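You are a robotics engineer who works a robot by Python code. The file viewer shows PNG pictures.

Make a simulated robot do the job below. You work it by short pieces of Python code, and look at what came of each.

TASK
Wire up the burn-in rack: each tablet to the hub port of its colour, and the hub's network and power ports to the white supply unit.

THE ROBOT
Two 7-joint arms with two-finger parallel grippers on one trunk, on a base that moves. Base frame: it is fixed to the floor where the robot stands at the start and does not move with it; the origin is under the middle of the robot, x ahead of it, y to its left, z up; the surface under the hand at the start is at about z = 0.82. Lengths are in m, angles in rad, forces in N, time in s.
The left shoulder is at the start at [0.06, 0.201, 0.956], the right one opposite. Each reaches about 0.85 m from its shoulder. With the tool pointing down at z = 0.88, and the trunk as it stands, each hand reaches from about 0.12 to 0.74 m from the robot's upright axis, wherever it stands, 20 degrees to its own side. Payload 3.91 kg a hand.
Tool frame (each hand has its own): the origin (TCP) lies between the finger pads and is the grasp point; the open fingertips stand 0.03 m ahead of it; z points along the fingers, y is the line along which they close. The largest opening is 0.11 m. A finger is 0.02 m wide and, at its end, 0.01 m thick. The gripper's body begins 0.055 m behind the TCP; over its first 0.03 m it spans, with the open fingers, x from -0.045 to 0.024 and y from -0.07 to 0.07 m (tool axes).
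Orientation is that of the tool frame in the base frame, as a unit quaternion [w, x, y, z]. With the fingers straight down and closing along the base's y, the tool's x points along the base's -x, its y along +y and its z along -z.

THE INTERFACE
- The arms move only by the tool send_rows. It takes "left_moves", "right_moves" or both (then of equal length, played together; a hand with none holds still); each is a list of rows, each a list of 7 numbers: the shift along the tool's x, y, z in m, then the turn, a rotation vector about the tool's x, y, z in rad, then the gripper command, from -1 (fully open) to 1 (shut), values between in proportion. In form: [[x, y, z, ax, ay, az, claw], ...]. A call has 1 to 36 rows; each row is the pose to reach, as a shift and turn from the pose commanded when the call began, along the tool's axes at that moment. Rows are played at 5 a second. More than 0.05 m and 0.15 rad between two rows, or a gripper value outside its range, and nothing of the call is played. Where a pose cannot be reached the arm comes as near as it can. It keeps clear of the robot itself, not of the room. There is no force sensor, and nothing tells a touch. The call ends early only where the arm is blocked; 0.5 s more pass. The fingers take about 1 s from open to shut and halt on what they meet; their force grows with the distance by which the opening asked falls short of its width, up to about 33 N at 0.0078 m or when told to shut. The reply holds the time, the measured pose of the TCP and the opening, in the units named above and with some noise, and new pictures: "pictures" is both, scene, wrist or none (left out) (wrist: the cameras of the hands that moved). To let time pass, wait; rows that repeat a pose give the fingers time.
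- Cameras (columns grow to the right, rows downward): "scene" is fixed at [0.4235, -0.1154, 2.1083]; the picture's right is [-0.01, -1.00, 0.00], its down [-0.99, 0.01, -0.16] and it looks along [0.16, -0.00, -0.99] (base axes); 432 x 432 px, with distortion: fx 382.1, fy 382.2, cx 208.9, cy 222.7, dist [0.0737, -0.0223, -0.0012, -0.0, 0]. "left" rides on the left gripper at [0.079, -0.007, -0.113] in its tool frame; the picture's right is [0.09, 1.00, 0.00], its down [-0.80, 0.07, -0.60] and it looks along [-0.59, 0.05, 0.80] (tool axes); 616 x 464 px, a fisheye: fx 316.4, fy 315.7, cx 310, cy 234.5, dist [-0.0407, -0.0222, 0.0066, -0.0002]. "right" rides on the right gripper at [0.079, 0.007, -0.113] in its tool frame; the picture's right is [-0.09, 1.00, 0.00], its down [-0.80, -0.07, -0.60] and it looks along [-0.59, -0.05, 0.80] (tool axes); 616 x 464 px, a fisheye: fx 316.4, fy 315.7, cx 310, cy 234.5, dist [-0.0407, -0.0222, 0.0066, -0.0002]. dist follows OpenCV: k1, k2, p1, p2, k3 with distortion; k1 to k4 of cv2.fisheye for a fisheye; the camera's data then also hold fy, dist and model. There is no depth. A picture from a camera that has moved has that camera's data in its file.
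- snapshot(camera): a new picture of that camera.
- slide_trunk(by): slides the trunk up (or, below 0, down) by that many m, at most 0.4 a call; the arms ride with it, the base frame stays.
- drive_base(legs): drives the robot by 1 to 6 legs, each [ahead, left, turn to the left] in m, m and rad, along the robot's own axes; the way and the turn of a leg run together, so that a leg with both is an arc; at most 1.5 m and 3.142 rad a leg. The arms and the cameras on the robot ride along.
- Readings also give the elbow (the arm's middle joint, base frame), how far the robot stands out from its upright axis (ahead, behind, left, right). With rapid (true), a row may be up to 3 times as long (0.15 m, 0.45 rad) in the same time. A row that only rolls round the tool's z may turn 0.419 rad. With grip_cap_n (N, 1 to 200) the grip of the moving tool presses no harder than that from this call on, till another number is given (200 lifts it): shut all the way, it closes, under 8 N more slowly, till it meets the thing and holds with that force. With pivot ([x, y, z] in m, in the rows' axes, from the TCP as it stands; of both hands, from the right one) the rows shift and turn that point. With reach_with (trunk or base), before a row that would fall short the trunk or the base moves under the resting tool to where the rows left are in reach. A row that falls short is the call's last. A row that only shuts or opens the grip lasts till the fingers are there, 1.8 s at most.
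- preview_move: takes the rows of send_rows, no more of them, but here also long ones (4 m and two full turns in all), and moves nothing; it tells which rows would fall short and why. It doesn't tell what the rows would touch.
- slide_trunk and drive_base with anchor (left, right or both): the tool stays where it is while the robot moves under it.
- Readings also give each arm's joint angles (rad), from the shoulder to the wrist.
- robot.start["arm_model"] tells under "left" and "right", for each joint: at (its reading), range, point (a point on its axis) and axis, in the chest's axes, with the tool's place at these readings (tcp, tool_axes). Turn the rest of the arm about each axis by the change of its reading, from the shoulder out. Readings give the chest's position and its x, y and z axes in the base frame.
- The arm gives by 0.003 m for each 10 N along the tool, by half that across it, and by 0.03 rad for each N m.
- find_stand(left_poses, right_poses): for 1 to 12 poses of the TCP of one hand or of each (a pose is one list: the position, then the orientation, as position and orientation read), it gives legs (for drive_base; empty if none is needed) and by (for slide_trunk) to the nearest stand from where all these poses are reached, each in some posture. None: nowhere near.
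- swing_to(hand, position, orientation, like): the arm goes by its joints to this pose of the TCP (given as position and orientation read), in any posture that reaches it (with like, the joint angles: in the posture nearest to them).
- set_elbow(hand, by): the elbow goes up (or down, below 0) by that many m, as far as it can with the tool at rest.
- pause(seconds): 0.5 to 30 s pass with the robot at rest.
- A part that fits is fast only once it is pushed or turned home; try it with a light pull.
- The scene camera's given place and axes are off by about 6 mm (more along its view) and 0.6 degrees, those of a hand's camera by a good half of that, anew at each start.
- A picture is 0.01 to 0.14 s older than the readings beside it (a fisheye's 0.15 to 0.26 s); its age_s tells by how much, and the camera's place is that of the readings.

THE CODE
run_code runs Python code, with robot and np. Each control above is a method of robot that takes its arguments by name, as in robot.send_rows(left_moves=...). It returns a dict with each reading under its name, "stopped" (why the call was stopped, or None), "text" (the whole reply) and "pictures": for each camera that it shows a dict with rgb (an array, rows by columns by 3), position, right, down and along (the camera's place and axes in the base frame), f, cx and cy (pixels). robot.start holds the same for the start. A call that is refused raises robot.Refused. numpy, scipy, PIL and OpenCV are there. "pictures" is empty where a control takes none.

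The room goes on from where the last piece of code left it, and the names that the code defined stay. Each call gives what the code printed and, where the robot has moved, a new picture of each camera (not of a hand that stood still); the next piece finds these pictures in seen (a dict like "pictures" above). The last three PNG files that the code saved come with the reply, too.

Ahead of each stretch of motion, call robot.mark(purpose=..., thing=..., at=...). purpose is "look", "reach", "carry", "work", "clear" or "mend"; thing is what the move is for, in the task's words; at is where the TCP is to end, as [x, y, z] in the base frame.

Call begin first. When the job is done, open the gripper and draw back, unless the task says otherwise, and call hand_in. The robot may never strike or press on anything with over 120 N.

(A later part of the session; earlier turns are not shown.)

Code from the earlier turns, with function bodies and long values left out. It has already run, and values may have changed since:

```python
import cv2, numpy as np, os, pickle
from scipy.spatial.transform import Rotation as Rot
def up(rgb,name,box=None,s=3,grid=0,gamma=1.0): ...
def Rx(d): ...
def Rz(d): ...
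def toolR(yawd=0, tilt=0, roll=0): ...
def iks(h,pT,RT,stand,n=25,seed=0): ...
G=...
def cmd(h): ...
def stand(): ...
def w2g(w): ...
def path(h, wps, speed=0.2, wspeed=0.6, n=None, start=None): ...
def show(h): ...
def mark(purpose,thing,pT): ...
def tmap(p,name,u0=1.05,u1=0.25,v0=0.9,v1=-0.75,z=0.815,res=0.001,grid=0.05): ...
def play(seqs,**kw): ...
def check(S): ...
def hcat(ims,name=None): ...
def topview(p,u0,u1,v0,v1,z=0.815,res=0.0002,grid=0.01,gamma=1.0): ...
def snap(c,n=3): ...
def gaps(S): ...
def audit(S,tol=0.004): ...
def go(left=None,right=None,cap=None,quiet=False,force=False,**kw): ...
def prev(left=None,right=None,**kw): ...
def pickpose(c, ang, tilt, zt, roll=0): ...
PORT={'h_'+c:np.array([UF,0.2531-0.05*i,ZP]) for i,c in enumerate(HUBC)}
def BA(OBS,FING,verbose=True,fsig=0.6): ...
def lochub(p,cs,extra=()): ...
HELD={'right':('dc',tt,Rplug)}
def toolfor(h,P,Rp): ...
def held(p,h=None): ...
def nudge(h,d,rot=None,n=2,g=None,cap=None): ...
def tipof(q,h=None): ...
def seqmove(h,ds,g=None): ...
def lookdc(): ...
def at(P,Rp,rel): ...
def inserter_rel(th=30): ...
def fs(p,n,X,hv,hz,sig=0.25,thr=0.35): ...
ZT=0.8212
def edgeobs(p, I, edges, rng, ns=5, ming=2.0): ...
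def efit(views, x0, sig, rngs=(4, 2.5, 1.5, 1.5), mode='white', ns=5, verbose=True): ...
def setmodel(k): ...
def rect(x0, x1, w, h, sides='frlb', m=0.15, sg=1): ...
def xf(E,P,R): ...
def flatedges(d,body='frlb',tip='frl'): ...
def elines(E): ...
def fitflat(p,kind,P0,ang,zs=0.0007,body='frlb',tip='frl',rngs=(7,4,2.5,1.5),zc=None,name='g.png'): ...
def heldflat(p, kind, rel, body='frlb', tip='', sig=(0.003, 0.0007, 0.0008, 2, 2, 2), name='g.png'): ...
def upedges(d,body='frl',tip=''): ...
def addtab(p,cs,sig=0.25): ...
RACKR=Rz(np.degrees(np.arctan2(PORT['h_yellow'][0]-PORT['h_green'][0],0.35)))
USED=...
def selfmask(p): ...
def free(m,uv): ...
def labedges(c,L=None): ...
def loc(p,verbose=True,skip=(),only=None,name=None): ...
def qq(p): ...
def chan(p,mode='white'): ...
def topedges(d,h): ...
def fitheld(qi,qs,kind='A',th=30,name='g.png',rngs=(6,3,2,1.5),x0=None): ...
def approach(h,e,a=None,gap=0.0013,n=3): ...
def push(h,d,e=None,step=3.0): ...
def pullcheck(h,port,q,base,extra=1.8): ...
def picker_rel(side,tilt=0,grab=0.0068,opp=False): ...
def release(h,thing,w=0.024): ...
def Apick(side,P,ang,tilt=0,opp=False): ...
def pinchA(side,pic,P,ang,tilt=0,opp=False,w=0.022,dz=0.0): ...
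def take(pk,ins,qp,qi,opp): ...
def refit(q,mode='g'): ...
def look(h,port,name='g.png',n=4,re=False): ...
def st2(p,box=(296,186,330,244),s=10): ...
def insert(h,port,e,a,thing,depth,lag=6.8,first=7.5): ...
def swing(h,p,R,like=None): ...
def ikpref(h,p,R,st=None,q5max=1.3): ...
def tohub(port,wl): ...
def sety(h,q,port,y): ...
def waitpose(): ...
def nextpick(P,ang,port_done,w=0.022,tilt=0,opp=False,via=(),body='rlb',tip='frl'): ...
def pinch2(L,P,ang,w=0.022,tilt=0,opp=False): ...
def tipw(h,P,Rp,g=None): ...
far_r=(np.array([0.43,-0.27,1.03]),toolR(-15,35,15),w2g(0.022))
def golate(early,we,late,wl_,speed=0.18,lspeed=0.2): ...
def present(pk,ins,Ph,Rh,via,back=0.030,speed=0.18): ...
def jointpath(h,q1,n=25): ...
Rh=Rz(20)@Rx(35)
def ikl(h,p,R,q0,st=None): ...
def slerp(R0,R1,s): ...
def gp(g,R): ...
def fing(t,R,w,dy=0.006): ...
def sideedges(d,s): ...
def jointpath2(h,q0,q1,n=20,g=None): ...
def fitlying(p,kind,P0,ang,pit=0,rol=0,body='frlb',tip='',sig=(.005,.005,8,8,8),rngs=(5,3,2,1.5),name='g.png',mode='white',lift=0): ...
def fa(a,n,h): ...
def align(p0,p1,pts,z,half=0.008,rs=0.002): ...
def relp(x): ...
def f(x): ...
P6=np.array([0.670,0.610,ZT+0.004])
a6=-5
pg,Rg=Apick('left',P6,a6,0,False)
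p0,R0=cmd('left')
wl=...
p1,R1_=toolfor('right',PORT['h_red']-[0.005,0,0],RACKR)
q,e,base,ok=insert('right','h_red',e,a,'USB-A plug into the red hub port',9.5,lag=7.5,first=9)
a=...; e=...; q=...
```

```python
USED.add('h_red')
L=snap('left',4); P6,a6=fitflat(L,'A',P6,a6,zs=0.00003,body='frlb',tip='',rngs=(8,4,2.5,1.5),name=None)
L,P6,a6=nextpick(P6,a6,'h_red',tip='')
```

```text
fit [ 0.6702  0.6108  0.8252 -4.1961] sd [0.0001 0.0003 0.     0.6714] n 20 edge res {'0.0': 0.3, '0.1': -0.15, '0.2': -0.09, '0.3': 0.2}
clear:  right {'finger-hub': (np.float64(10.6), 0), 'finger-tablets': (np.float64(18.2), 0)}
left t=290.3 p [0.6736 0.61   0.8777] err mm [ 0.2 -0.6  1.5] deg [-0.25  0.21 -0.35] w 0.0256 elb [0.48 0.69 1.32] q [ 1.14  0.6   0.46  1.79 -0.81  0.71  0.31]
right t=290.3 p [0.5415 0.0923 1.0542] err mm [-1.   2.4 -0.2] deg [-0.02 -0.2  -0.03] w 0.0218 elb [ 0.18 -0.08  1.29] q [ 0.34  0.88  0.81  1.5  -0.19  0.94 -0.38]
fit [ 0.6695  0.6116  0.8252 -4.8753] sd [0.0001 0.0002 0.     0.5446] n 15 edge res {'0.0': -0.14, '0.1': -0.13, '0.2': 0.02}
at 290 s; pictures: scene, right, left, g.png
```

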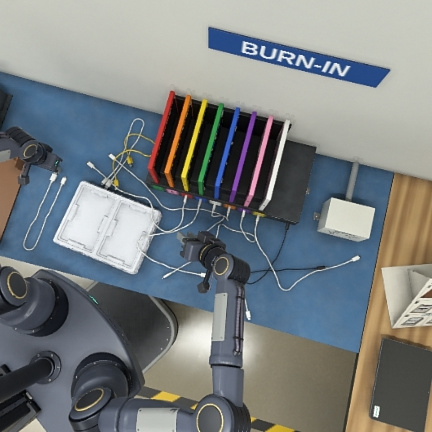

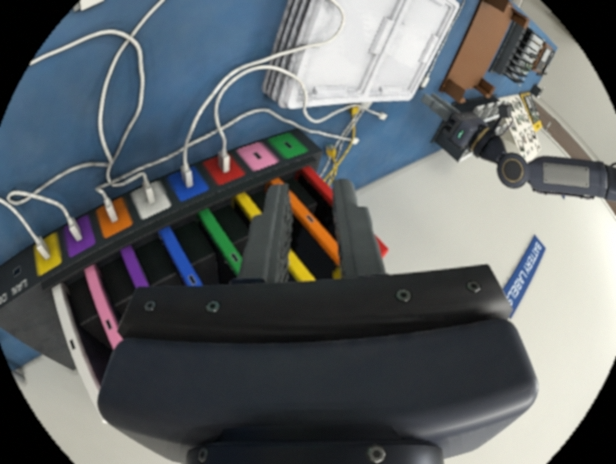

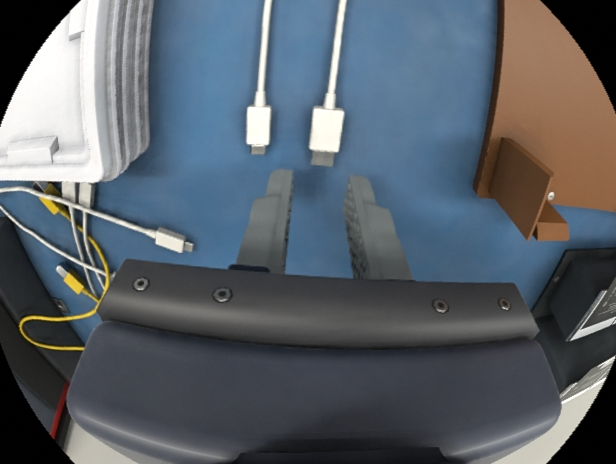

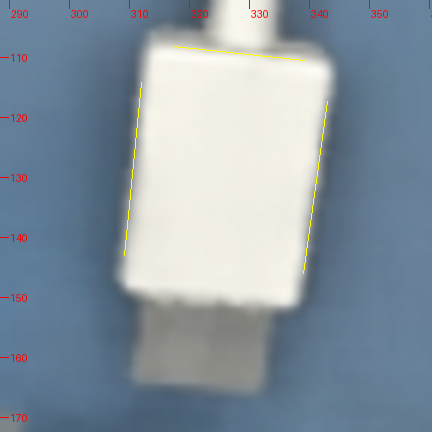

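```python
P6,a6=fitflat(L,'A',P6,a6,zs=0.00003,body='frlb',tip='',rngs=(2.5,1.5),name=None)
pinch2(L,P6,a6); print(HELD)
Rr=snap('right',3)
hcat([topview(Rr,0.72,0.35,0.35,-0.30,z=ZT+0.003,res=0.0007,grid=0.05)],'a.png')
```

```text
fit [ 0.6696  0.6116  0.8252 -4.7229] sd [0.0001 0.0002 0.     0.5215] n 20 edge res {'0.0': 0.09, '0.1': -0.14, '0.2': -0.13, '0.3': 0.15}
clear:  left {'finger-table': (np.float64(-0.7), 2)}
left t=291.5 p [0.673  0.6095 0.8511] err mm [ 0.5 -2.3  0.6] deg [-0.26  0.32  0.17] w 0.0218 elb [0.49 0.69 1.3 ] q [ 1.14  0.66  0.44  1.78 -0.87  0.68  0.35]
left t=292.3 p [0.673  0.6092 0.8513] err mm [ 0.5 -2.6  0.8] deg [-0.09 -0.24  0.17] w 0.0111 elb [0.5  0.69 1.3 ] q [ 1.13  0.65  0.44  1.78 -0.87  0.66  0.36]
fit [-0.0004 -0.0004 -0.0002 -0.0081 -0.0718 -0.6278] sd [0.0001 0.0002 0.0003 0.2987 0.3035 0.5032] n 15 edge res {'0.0': -0.17, '0.1': -0.11, '0.2': 0.0}
{'left': ('A', array([ 0.0036, -0.0004,  0.0262]), array([[-0.9999,  0.0013,  0.011 ],
       [-0.011 ,  0.0001, -0.9999],
       [-0.0013, -1.    , -0.0001]]))}
at 292 s; pictures: scene, left, f.png, a.png
```

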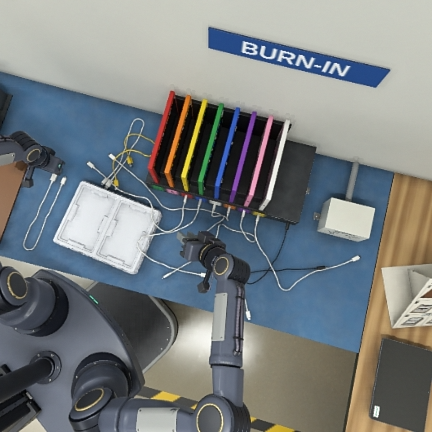

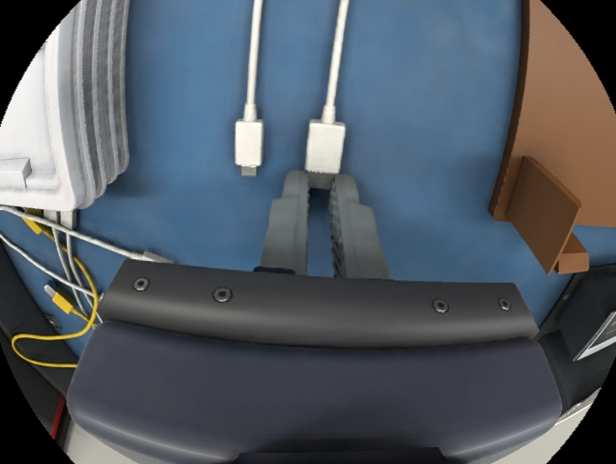

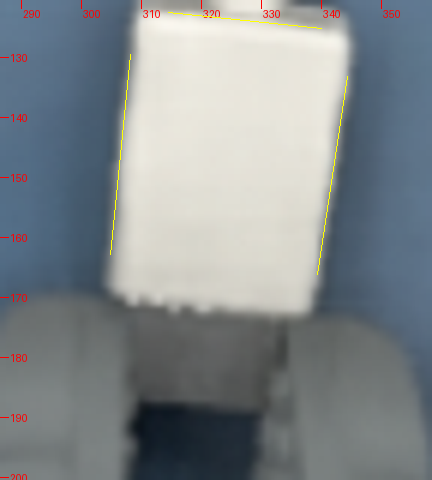

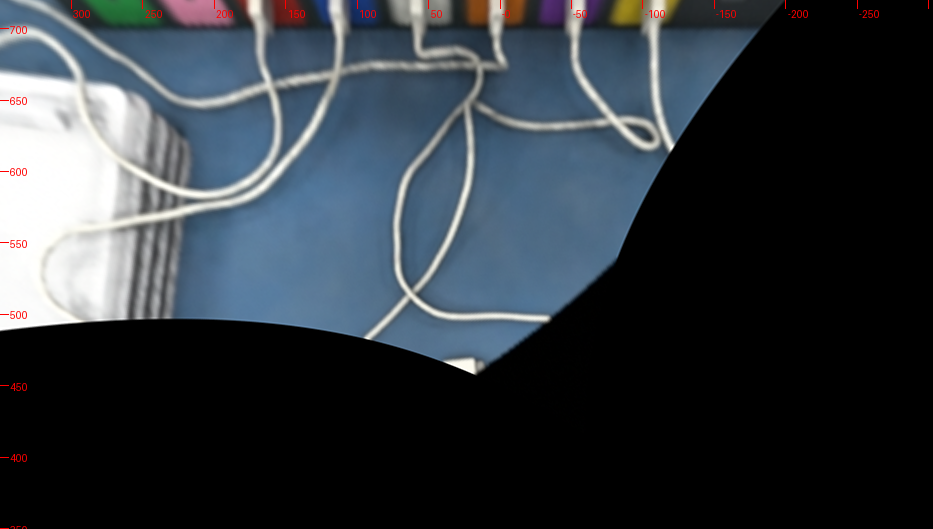

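```python
def shape(h,seq,n=6):
    s0=(*cmd(h),G.grip[h]); X=[s0]*(n-1)+list(seq)+[seq[-1]]*(n-1); out=[]
    for i in range(len(X)-n+1):
        W=X[i:i+n]; out.append((np.mean([w[0] for w in W],0),Rot.from_matrix(np.array([w[1] for w in W])).mean().as_matrix(),float(np.mean([w[2] for w in W]))))
    return out
def run(S,dry=False):
    ok,t=check(S); ok2,t2=audit(S); print(t if not ok or dry else '',t2)
    if dry: return ok and ok2
    if not(ok and ok2): raise RuntimeError('preview failed')
    play(S)
    for h in S: show(h)
p0,R0=cmd('left')
Rfl=Rz(15)@Rx(25)
wl=[(p0+[-0.01,0,0.10],R0),tipw('left',(0.63,0.57,1.25),Rz(5)@Rx(55)),tipw('left',(0.63,0.45,1.47),Rfl),tipw('left',(0.632,0.1,1.47),Rfl),tipw('left',(0.632,-0.03,1.41),Rfl)]
a=shape('left',path('left',wl,speed=0.22))
b=path('right',[far_r],speed=0.2)
S={'left':a,'right':b}; print(len(a),len(b)); run(S,True)
print(ikl('left',*wl[-1][:2],G.r['left_joint angles']))
```

```text
37 11
37 rows: every row is in reach  left {'finger-table': (np.float64(1.2), 0)}
(array([-0.2295,  0.7082,  0.7413,  0.7594, -0.6274,  0.8874,  1.4565]), np.float64(7.692735115707747e-05), np.float64(0.7244761604195167), array([0.48  , 0.4364, 1.3729]))
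at 292 s; pictures: scene
```

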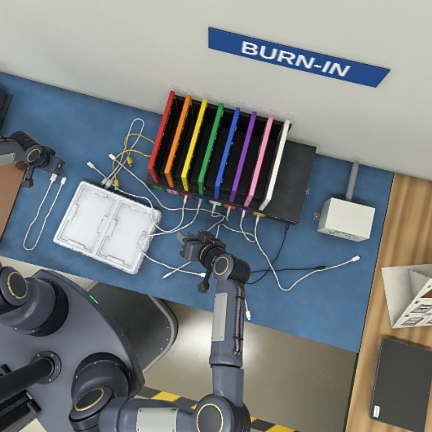

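```python
a=shape('left',path('left',wl,speed=0.24,wspeed=0.65)); print(len(a))
mark('carry','USB-A plug of cable 6, its free end to the front of the rack',wl[-1][0])
run({'left':a,'right':b})
S=snap('scene',1); Rr=snap('right',1); L=snap('left',1)
tmap(S,'a.png',u0=1.0,u1=0.3,v0=0.85,v1=-0.4,z=ZT,res=0.001); up(Rr['rgb'],'b.png',s=2,grid=50)
```

```text
37
  left {'finger-table': (np.float64(1.2), 0)}
left t=301.3 p [ 0.6292 -0.0052  1.4207] err mm [-0.2  0.7 -0. ] deg [ 0.18 -0.1  -0.16] w 0.0111 elb [0.34 0.34 1.4 ] q [ 2.19 -0.84  1.84  0.78  1.25  1.07  0.8 ]
right t=301.3 p [ 0.4282 -0.268   1.0322] err mm [-1.8  2.   2.2] deg [-0.06  0.16  0.04] w 0.0218 elb [ 0.06 -0.11  1.29] q [ 0.82  0.73  0.68  1.29 -0.25  0.8  -0.57]
at 302 s; pictures: scene, right, left, a.png, b.png
```

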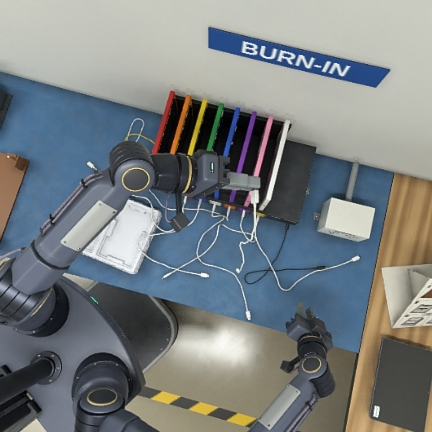

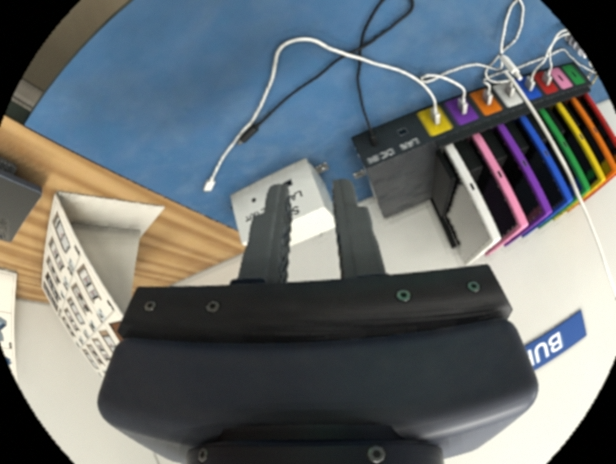

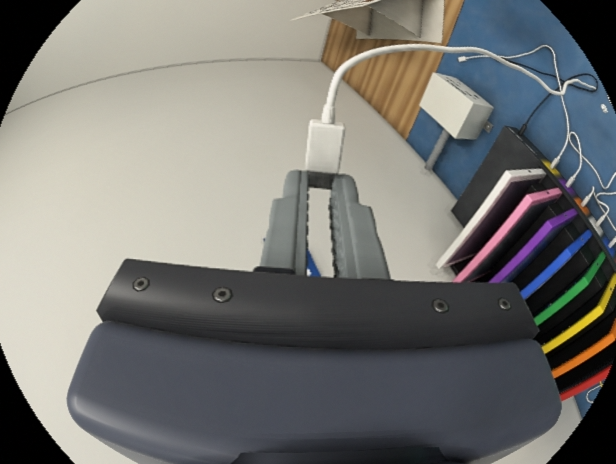

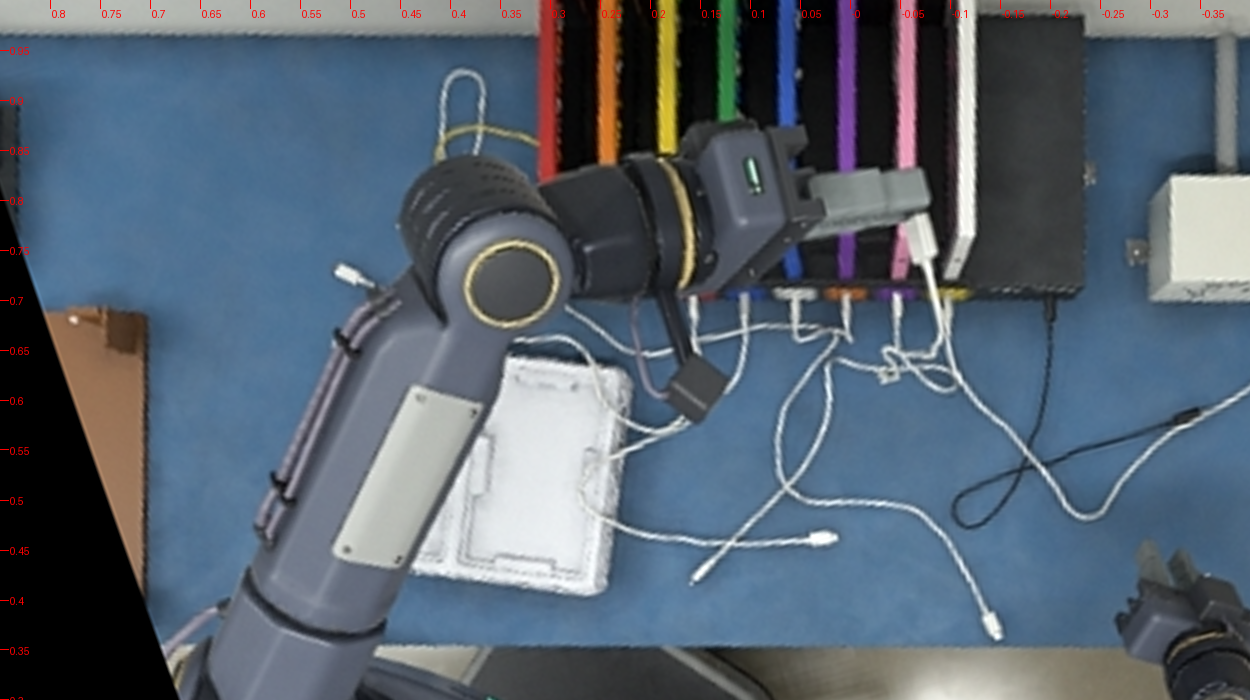

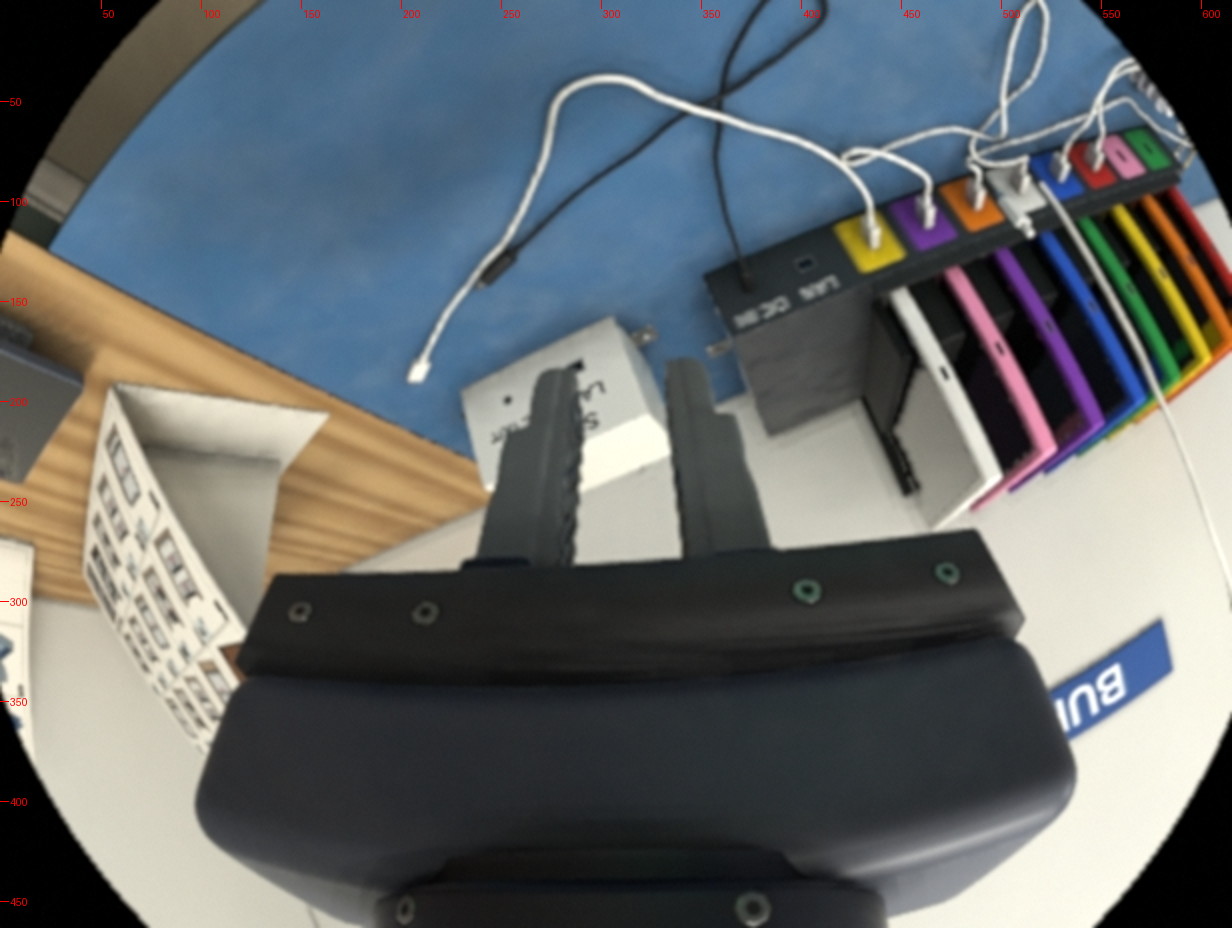

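```python
Ph=np.array([0.60,0.17,0.975])
via=[tipw('left',(0.62,-0.04,1.34),Rfl),tipw('left',(0.615,0.035,1.24),Rz(17)@Rx(28)),tipw('left',(0.605,0.13,1.08),Rz(20)@Rx(33))]
pa,Ra=toolfor('left',Ph,Rh)
prev(left=via+[(pa,Ra)],speed=0.17)
```

```text
16 rows: every row is in reach
at 304 s; pictures: scene
```

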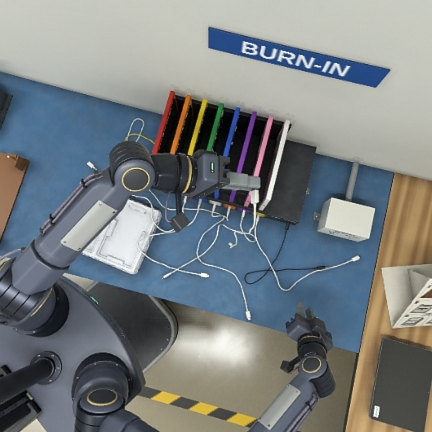

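```python
qp,qi=present('left','right',Ph,Rh,via,speed=0.16)
tmap(snap('scene',3),'a.png',u0=1.0,u1=0.3,v0=0.85,v1=-0.4,z=ZT,res=0.001)
```

```text
hands 22.8 mm at 18
left t=310.2 p [0.5975 0.1915 0.9889] err mm [ 1.5 -0.1 -0.8] deg [0.02 0.05 0.16] w 0.0111 elb [0.34 0.27 1.34] q [ 2.24 -1.1   1.92  2.15  2.2   1.15 -0.74]
right t=310.2 p [0.5606 0.1279 1.0134] err mm [ 0.  -0.3  1.6] deg [ 0.21 -0.25 -0.01] w 0.0209 elb [ 0.21 -0.08  1.27] q [ 0.26  0.97  0.76  1.51 -0.22  0.82 -0.36]
loc 169 left tool-cmd [ 1.08 -0.37  0.02] [0.15 0.15 0.3 ] {'h_pink': 0.0, 'lanh': 0.8, 't_blue': 0.3, 't_purple': 0.1, 't_pink': 0.1} edges 29 med 0.12
loc 170 right tool-cmd [-0.8  -0.42  1.82] [ 0.13 -0.25  0.03] {'h_green': 0.2, 'h_pink': 0.2, 't_orange': 0.1, 't_pink': 0.0, 't_white': 0.1} edges 88 med 0.14
at 310 s; pictures: scene, right, left, g.png, a.png
```

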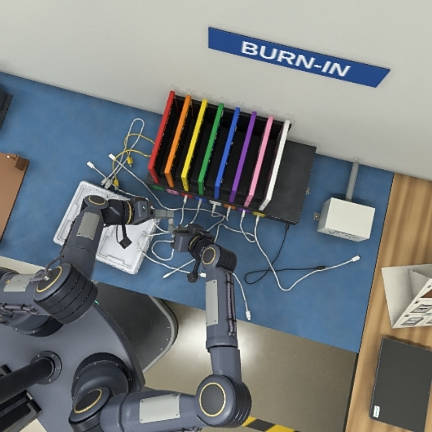

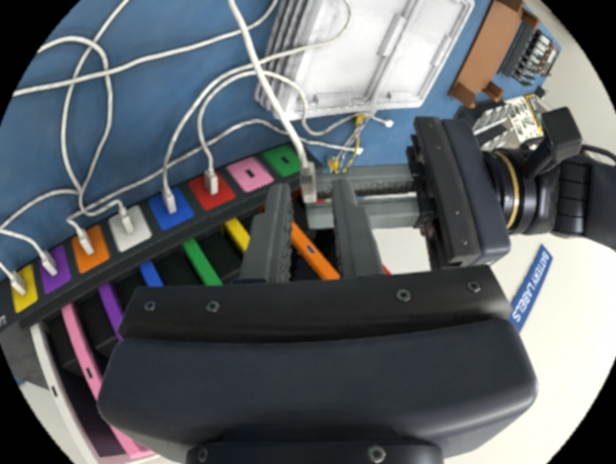

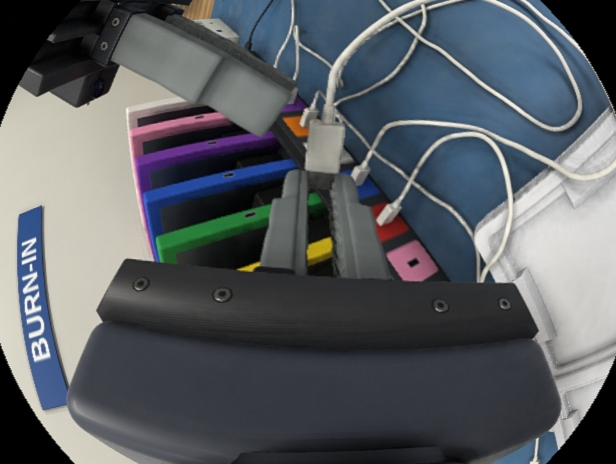

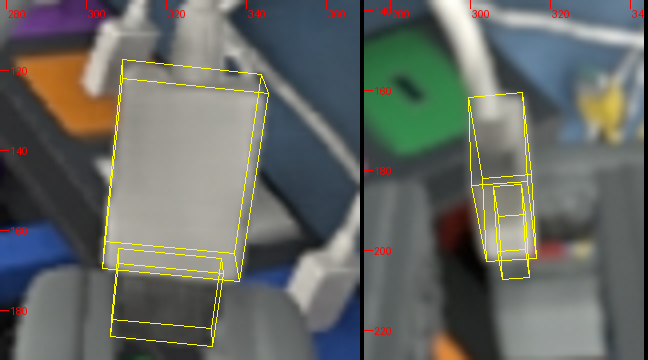

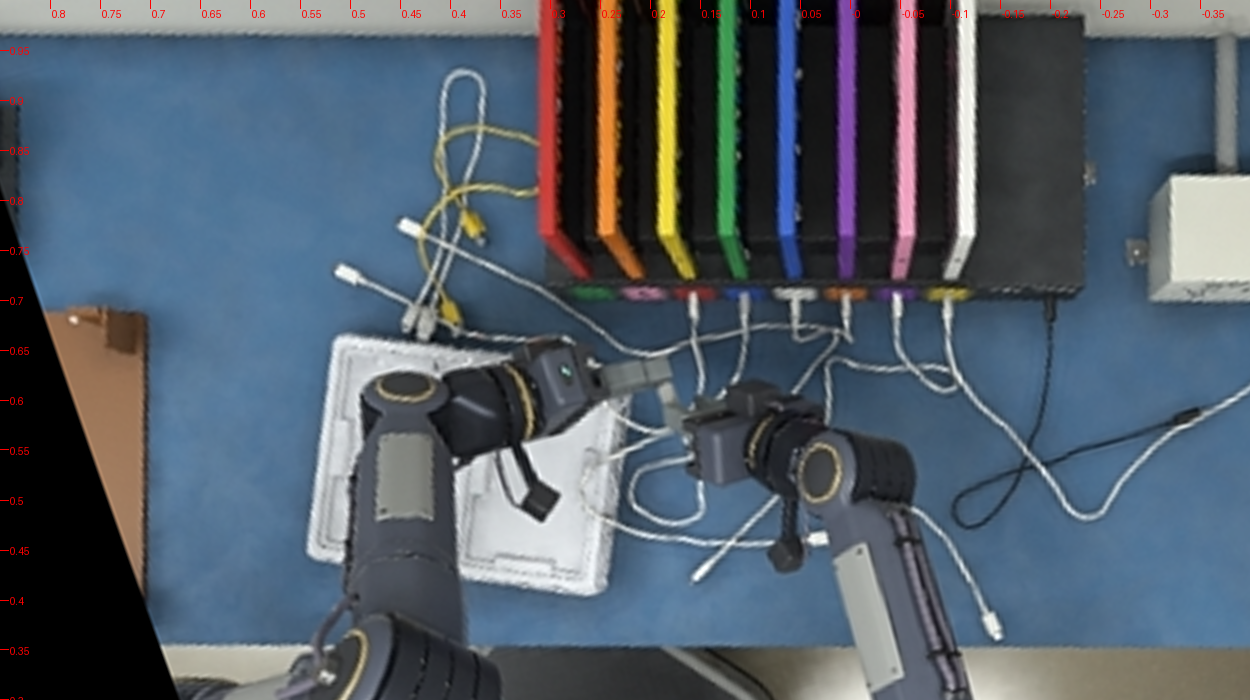

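```python
qs,qi=take('left','right',qp,qi,False); print(HELD, G.r['right_grip_width']); show('left')
```

```text
right t=313.2 p [0.5706 0.1462 0.9896] err mm [-1.1 -1.   0.9] deg [-0.   -0.02 -0.07] w 0.0072 elb [ 0.23 -0.07  1.25] q [ 0.21  1.03  0.72  1.5  -0.24  0.77 -0.34]
loc 172 left tool-cmd [-0.05 -1.44 -0.5 ] [0.14 0.3  0.2 ] {'t_blue': 0.2, 't_purple': 0.1, 't_pink': 0.2, 't_white': 0.1} edges 32 med 0.09
loc 173 right tool-cmd [-1.01 -0.84  0.28] [-0.2  -0.09 -0.15] {'h_pink': 0.2, 't_pink': 0.2} edges 70 med 0.10
fit [0.0026 0.0001 0.0001 0.0615 0.2998 0.0329] sd [0.0001 0.0001 0.0001 0.2066 0.2575 0.201 ] n 22 edge res {'0.0': -0.38, '0.1': 0.01, '0.2': 0.02, '0.3': 0.0, '1.0': 1.0, '1.1': 0.37, '1.2': 0.45, '1.3': 0.74, '1.4': -0.82}
{'right': ('A', array([-0.0243,  0.0001,  0.0358]), array([[-0.8634, -0.    , -0.5045],
       [ 0.0006,  1.    , -0.0011],
       [ 0.5045, -0.0012, -0.8634]]))} 0.0069
left t=315.1 p [0.6079 0.2148 1.0009] err mm [-0.7 -0.7 -1.2] deg [0.02 0.05 0.16] w 0.0398 elb [0.35 0.27 1.33] q [ 2.26 -1.13  1.81  2.16  2.14  1.26 -0.69]
at 315 s; pictures: scene, right, left, g.png
```

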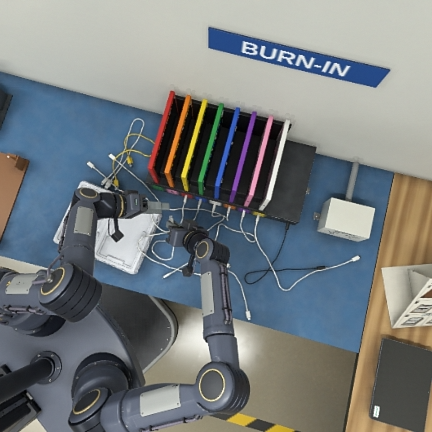

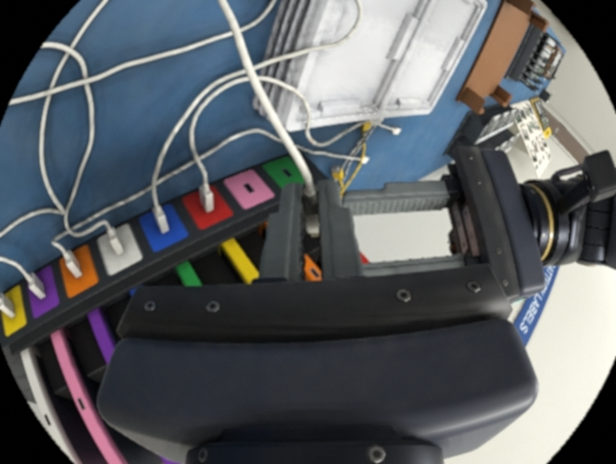

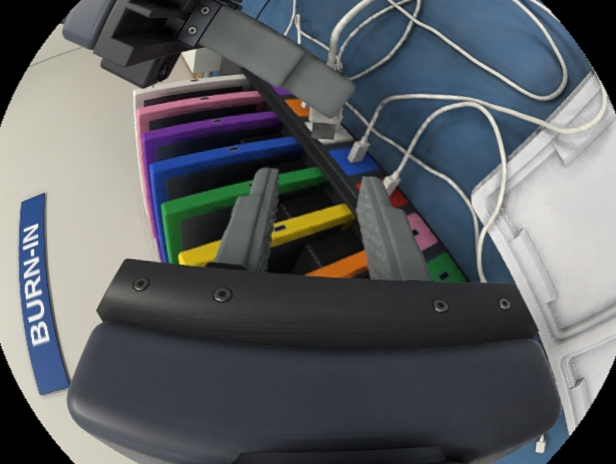

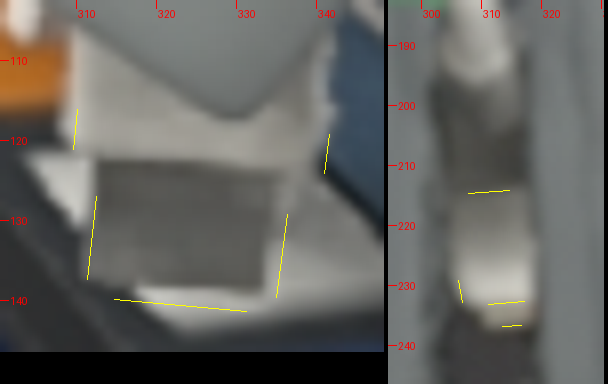

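```python
def sideedges(d,s):
    lt,wt,tt_,lb,wb,tb=d; Rf=Rx(-90*s)
    E=rect(-0.0005,-lt*0.8,wt,tt_/2,'rl',m=0.1,sg=0)+rect(0,-lt,wt,tt_/2,'f',sg=0)+rect(-lt,-lt-0.0045,wb,tb/2,'rl',m=0.2,sg=0)+rect(-lt,-lt-0.0045,wt,tb/2,'f',m=0.1,sg=0)
    return xf(E,np.zeros(3),Rf)
x=fitheld(qi,qs,x0=[0.0015,0,0.0003,0,0,0],rngs=(2.5,2,1.5)); print(HELD['right'][1])
P4=np.array([0.895,0.412]); 
pg,Rg=pickpose(P4,0,0,ZT+0.0003)
for Pm,Rm in [((0.72,0.46,1.10),toolR(0,20)),((0.70,0.45,1.10),toolR(-30,30)),((0.66,0.40,1.12),toolR(0,0)),((0.80,0.44,1.05),toolR(0,10))]:
    for m,q_,el in [x for x in iks('left',Pm,Rm,stand(),n=16) if x[1][5]>0.1 and abs(x[1][4])<1.5 and x[0]>0.3][:6:2]:
        seq,els=jointpath('left',q_,15); print(Pm,np.round(q_,2),round(min(s[0][2] for s in seq),3),audit({'left':seq}))
```

```text
fit [ 0.0015  0.0001  0.0007  0.0495  0.2211 -0.0567] sd [0.0001 0.0001 0.0001 0.2033 0.2499 0.2044] n 29 edge res {'0.0': -0.5, '0.1': -0.03, '0.2': 0.01, '0.3': -0.16, '1.0': -0.17, '1.1': -0.78, '1.2': 0.24, '1.3': 0.57, '1.4': 0.55, '1.5': 0.44}
[-0.0237  0.0001  0.0348]
(0.72, 0.46, 1.1) [ 0.3   0.18  0.07  1.76 -0.6   0.85  0.61] 1.003 (True, ' hands 21.0 mm at 1')
(0.72, 0.46, 1.1) [ 0.69  0.21  0.52  1.76 -0.72  0.9   0.69] 1.003 (True, ' hands 11.2 mm at 2')
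(0.72, 0.46, 1.1) [ 1.19  0.38  1.21  1.76 -1.01  1.08  0.88] 1.003 (True, ' hands 7.9 mm at 2')
(0.7, 0.45, 1.1) [ 0.5   0.06  0.16  1.93 -0.28  0.55 -0.19] 1.003 (True, ' hands 21.5 mm at 2')
(0.7, 0.45, 1.1) [ 0.7   0.06  0.37  1.93 -0.31  0.55 -0.17] 1.003 (True, ' hands 19.3 mm at 2')
(0.7, 0.45, 1.1) [ 0.76  0.06  0.44  1.93 -0.32  0.55 -0.16] 1.003 (True, ' hands 19.6 mm at 2')
(0.66, 0.4, 1.12) [-0.68  0.4  -1.01  1.61 -0.    1.21  0.29] 1.003 (True, ' hands 22.3 mm at 1')
(0.66, 0.4, 1.12) [-0.42  0.3  -0.63  1.61 -0.18  1.22  0.44] 1.003 (True, ' hands 12.9 mm at 1')
(0.66, 0.4, 1.12) [-0.15  0.27 -0.29  1.61 -0.29  1.24  0.54] 1.003 (True, ' hands 9.3 mm at 1')
(0.8, 0.44, 1.05) [-0.05  0.59 -0.56  1.34 -0.06  0.97  0.18] 1.003 (True, ' hands 29.2 mm at 1')
(0.8, 0.44, 1.05) [ 0.14  0.55 -0.25  1.34 -0.28  0.99  0.33] 1.003 (True, ' hands 22.5 mm at 1')
(0.8, 0.44, 1.05) [ 0.23  0.54 -0.11  1.34 -0.37  1.01  0.38] 1.003 (True, ' hands 20.5 mm at 1')
at 315 s; pictures: g.png
```

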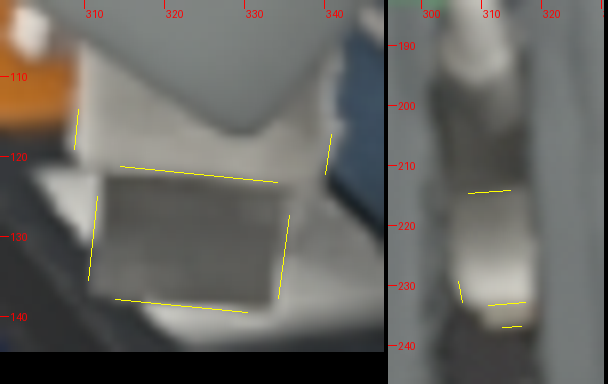

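```python
HELD['right'][1][:]=[-0.0238,0.0,0.0350]
Pm=np.array([0.85,0.425,0.99]); Rm=toolR(0,10)
best=None
for m,q_,el in [x for x in iks('left',Pm,Rm,stand(),n=20) if x[1][5]>0.1 and abs(x[1][4])<1.5 and x[0]>0.3]:
    seq,els=jointpath('left',q_,20); ok,t=audit({'left':seq}); d=gaps({'left':seq})[0]
    print(np.round(q_,2),np.round(el,2),ok,t)
    if ok and el[1]>0.44 and (best is None or d>best[0]): best=(d,q_)
print(best)
```

```text
[ 0.07  0.81 -0.51  1.13  0.01  0.95  0.16] [0.54 0.46 1.33] True  hands 31.4 mm at 0
[ 0.08  0.81 -0.5   1.13  0.01  0.95  0.16] [0.54 0.47 1.33] True  hands 31.4 mm at 0
[ 0.03  0.83 -0.6   1.13  0.1   0.95  0.11] [0.53 0.45 1.33] True  hands 31.4 mm at 0
[ 0.21  0.77 -0.23  1.13 -0.24  0.96  0.3 ] [0.54 0.5  1.33] True  hands 28.2 mm at 1
[ 0.22  0.77 -0.22  1.13 -0.25  0.96  0.3 ] [0.54 0.5  1.33] True  hands 27.9 mm at 1
[ 0.32  0.76 -0.03  1.13 -0.41  0.99  0.39] [0.55 0.52 1.32] True  hands 25.2 mm at 1
[ 0.35  0.76  0.02  1.13 -0.45  0.99  0.41] [0.55 0.53 1.32] True  hands 24.1 mm at 2
[ 0.4   0.76  0.11  1.14 -0.53  1.01  0.45] [0.55 0.54 1.31] True  hands 21.9 mm at 2
[ 0.4   0.76  0.12  1.13 -0.54  1.01  0.45] [0.55 0.54 1.31] True  hands 21.6 mm at 2
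[ 0.44  0.77  0.19  1.13 -0.59  1.03  0.48] [0.55 0.55 1.31] True  hands 20.5 mm at 2
[ 0.48  0.77  0.27  1.13 -0.66  1.05  0.51] [0.56 0.56 1.3 ] True  hands 19.5 mm at 2
[ 0.77  0.92  0.91  1.13 -1.16  1.27  0.7 ] [0.57 0.62 1.24] True  hands 3.1 mm at 2
[ 0.81  0.96  1.01  1.14 -1.25  1.33  0.72] [0.58 0.63 1.23] True  hands 2.6 mm at 2
[ 0.81  0.97  1.02  1.13 -1.26  1.33  0.73] [0.58 0.63 1.23] True  hands 2.3 mm at 2
[ 0.85  1.03  1.16  1.13 -1.37  1.4   0.74] [0.58 0.63 1.2 ] False  hands 1.7 mm at 2
[ 0.87  1.08  1.27  1.13 -1.47  1.47  0.75] [0.59 0.64 1.18] False  hands 0.8 mm at 2
(np.float64(0.03136217579351181), array([ 0.0741,  0.8093, -0.5066,  1.135 ,  0.0132,  0.9469,  0.1568]))
at 315 s; pictures: none, as the robot has not moved
```

```python
mark('reach','lead of the last white cable',pg)
swing('left',Pm,Rm,like=[0.15,0.79,-0.37,1.13,-0.12,0.95,0.23])
q,e,a=tohub('h_pink',None)
```

```text
left t=320.8 p [0.8499 0.4264 0.9902] err mm [-0.1  1.4  0.2] deg [-0.01 -0.08  0.02] w 0.0398 elb [0.54 0.49 1.33] q [ 0.14  0.78 -0.36  1.14 -0.12  0.95  0.23]
clear:  right {'finger-tray': (np.float64(11.4), 6), 'finger-table': (np.float64(16.2), 8), 'finger-hub': (np.float64(19.9), 8)}
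right t=323.7 p [0.6578 0.2051 0.8684] err mm [-0.1  0.5  0.1] deg [-0.    0.04  0.12] w 0.0069 elb [0.35 0.18 1.29] q [-0.7   1.25 -0.22  1.4  -0.46  0.19  0.45]
  refit mm [-0.54  0.28] y now -0.54
  pic 174 tip-port mm [-6.04  0.24  0.85] deg [-0.13  0.23  0.19] tool-cmd [-0.8  0.7  1.3] slots 3 tilt [0.0027, -0.001]
at 324 s; pictures: scene, right, left, g.png
```

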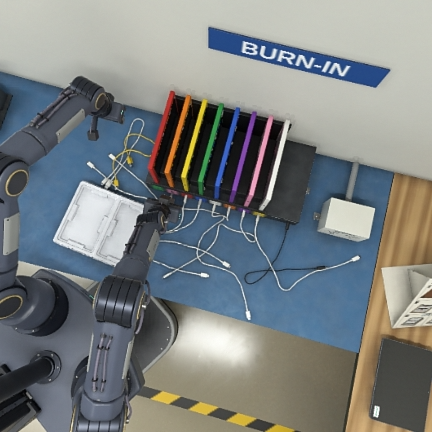

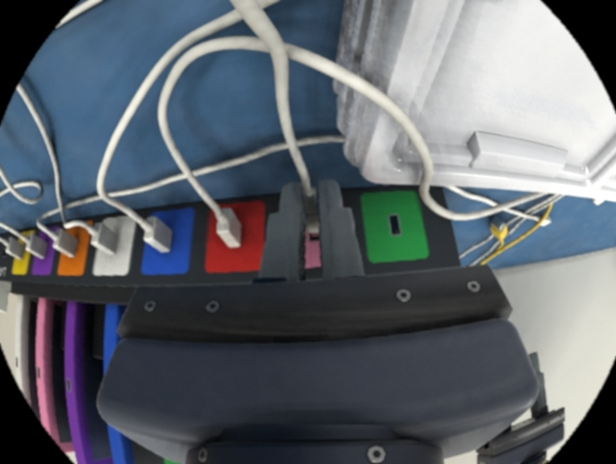

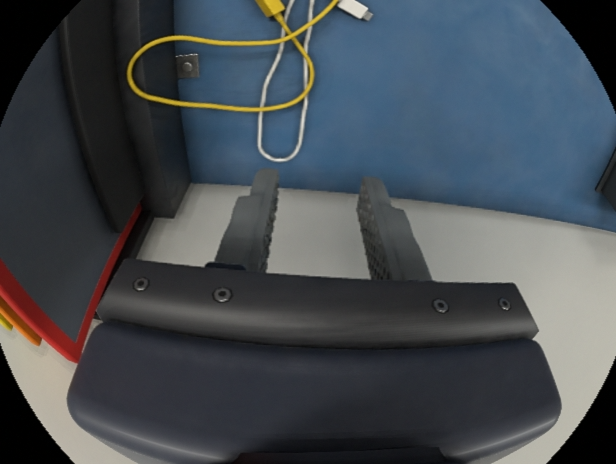

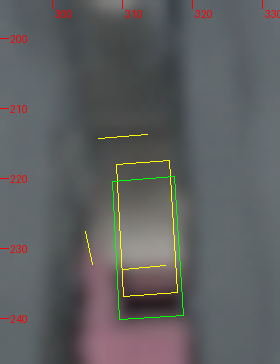

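```python
e,a=sety('right',q,'h_pink',-0.0001)
q,e,base,ok=insert('right','h_pink',e,a,'USB-A plug into the pink hub port',9.5,lag=7.5,first=9)
if ok: q,e,a=pullcheck('right','h_pink',q,base+0.4)
```

```text
pic 175 tip-port mm [-3.02 -0.03 -0.01] deg [-0.15  0.16  0.16] tool-cmd [-2.6  0.7  1.2] slots 3 tilt [0.0027, -0.001]
  pic 176 tip-port mm [ 5.   -0.08 -0.22] deg [-0.11  0.84  0.26] tool-cmd [-6.4  0.5  1.4] slots 3 tilt [0.0014, -0.0005]
  pic 177 tip-port mm [ 9.89 -0.08 -0.29] deg [-0.12  1.1   0.28] tool-cmd [-9.6  0.5  1.5] slots 2 tilt [0.0004, 0.0]
  pic 178 tip-port mm [ 9.97 -0.09 -0.31] deg [-0.04  0.68  0.26] tool-cmd [-0.5  0.5  1.2] slots 2 tilt [0.0022, -0.0006]
at 328 s; pictures: scene, right, g.png
```

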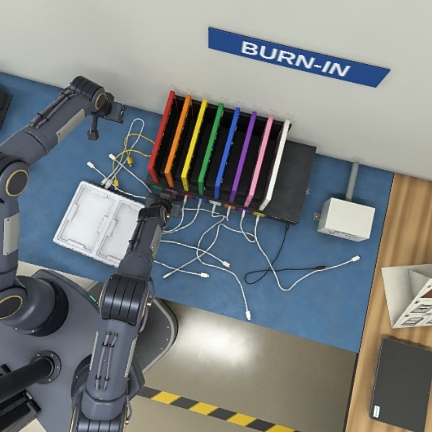

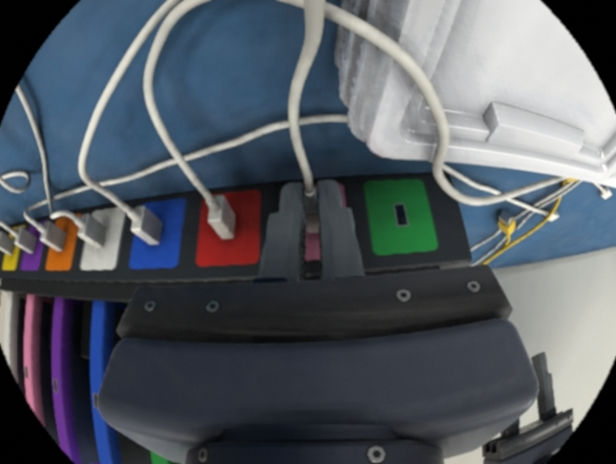

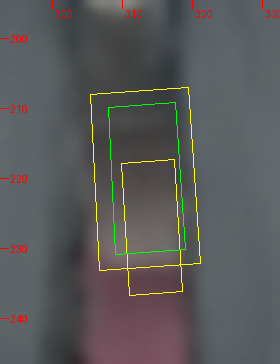

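```python
USED.add('h_pink')
L=snap('left',4); topview(L,0.96,0.74,0.50,0.28,z=ZT+0.002,res=0.00025).save('a.png')
tmap(snap('scene',4),'b.png',u0=1.0,u1=0.35,v0=0.9,v1=0.2,z=ZT,res=0.0006)
```

```text
at 328 s; pictures: a.png, b.png
```

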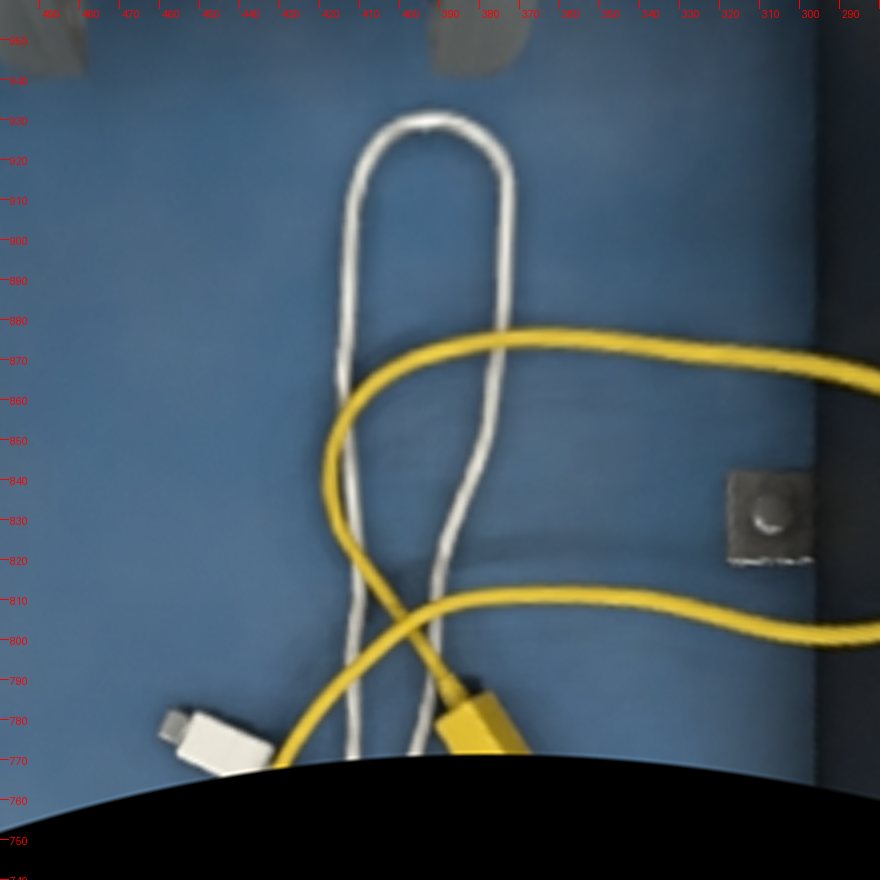

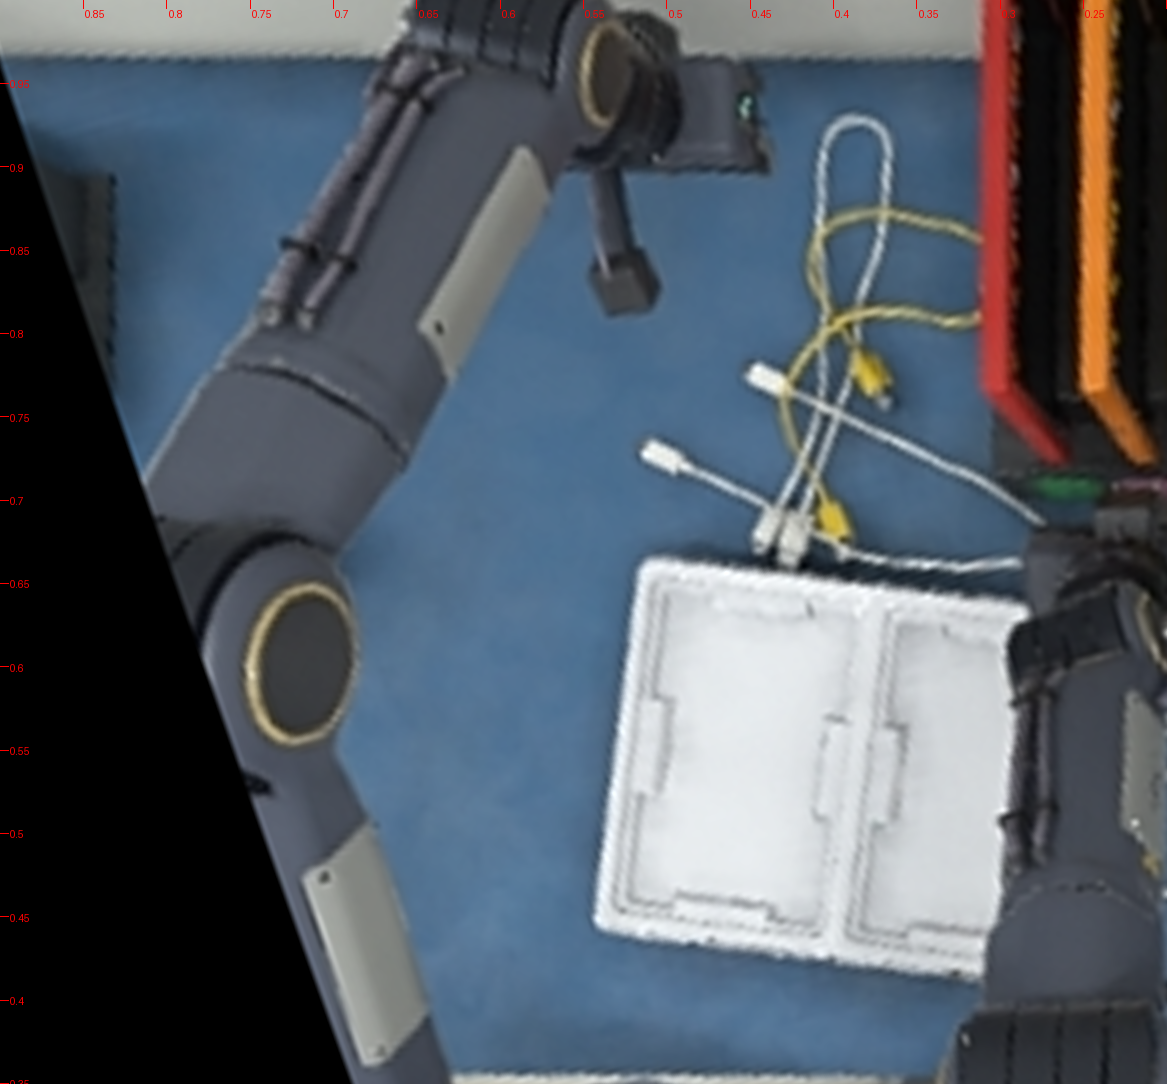

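```python
pg,Rg=pickpose((0.893,0.4125),0,3,ZT+0.0000)
wr=[release('right','USB-A plug in the pink hub port'),waitpose()]
mark('reach','lead of the last white cable',pg)
go(left=[(pg+[-0.004,0,0.06],Rg,w2g(0.02)),(pg+[0,0,0.02],Rg,w2g(0.016))],right=wr,speed=0.17)
L=snap('left',4); topview(L,0.95,0.82,0.47,0.34,z=ZT+0.002,res=0.0002).save('a.png'); print(L['T'][0]-L['cmd'][0])
```

```text
clear:  right {'finger-hub': (np.float64(8.9), 0), 'finger-tablets': (np.float64(18.3), 0)}
left t=332.0 p [0.8913 0.4126 0.8703] err mm [-0.1  0.1 -1.4] deg [0.18 0.02 0.07] w 0.0163 elb [0.6  0.47 1.2 ] q [ 0.3   1.17 -0.31  0.7  -0.05  1.09  0.19]
right t=332.0 p [0.5422 0.0909 1.0518] err mm [-0.3  0.9 -2.6] deg [-0.04 -0.24  0.08] w 0.0215 elb [ 0.18 -0.08  1.29] q [ 0.32  0.87  0.77  1.49 -0.15  0.94 -0.41]
[ 0.0001 -0.0004 -0.0008]
at 332 s; pictures: scene, right, left, a.png
```

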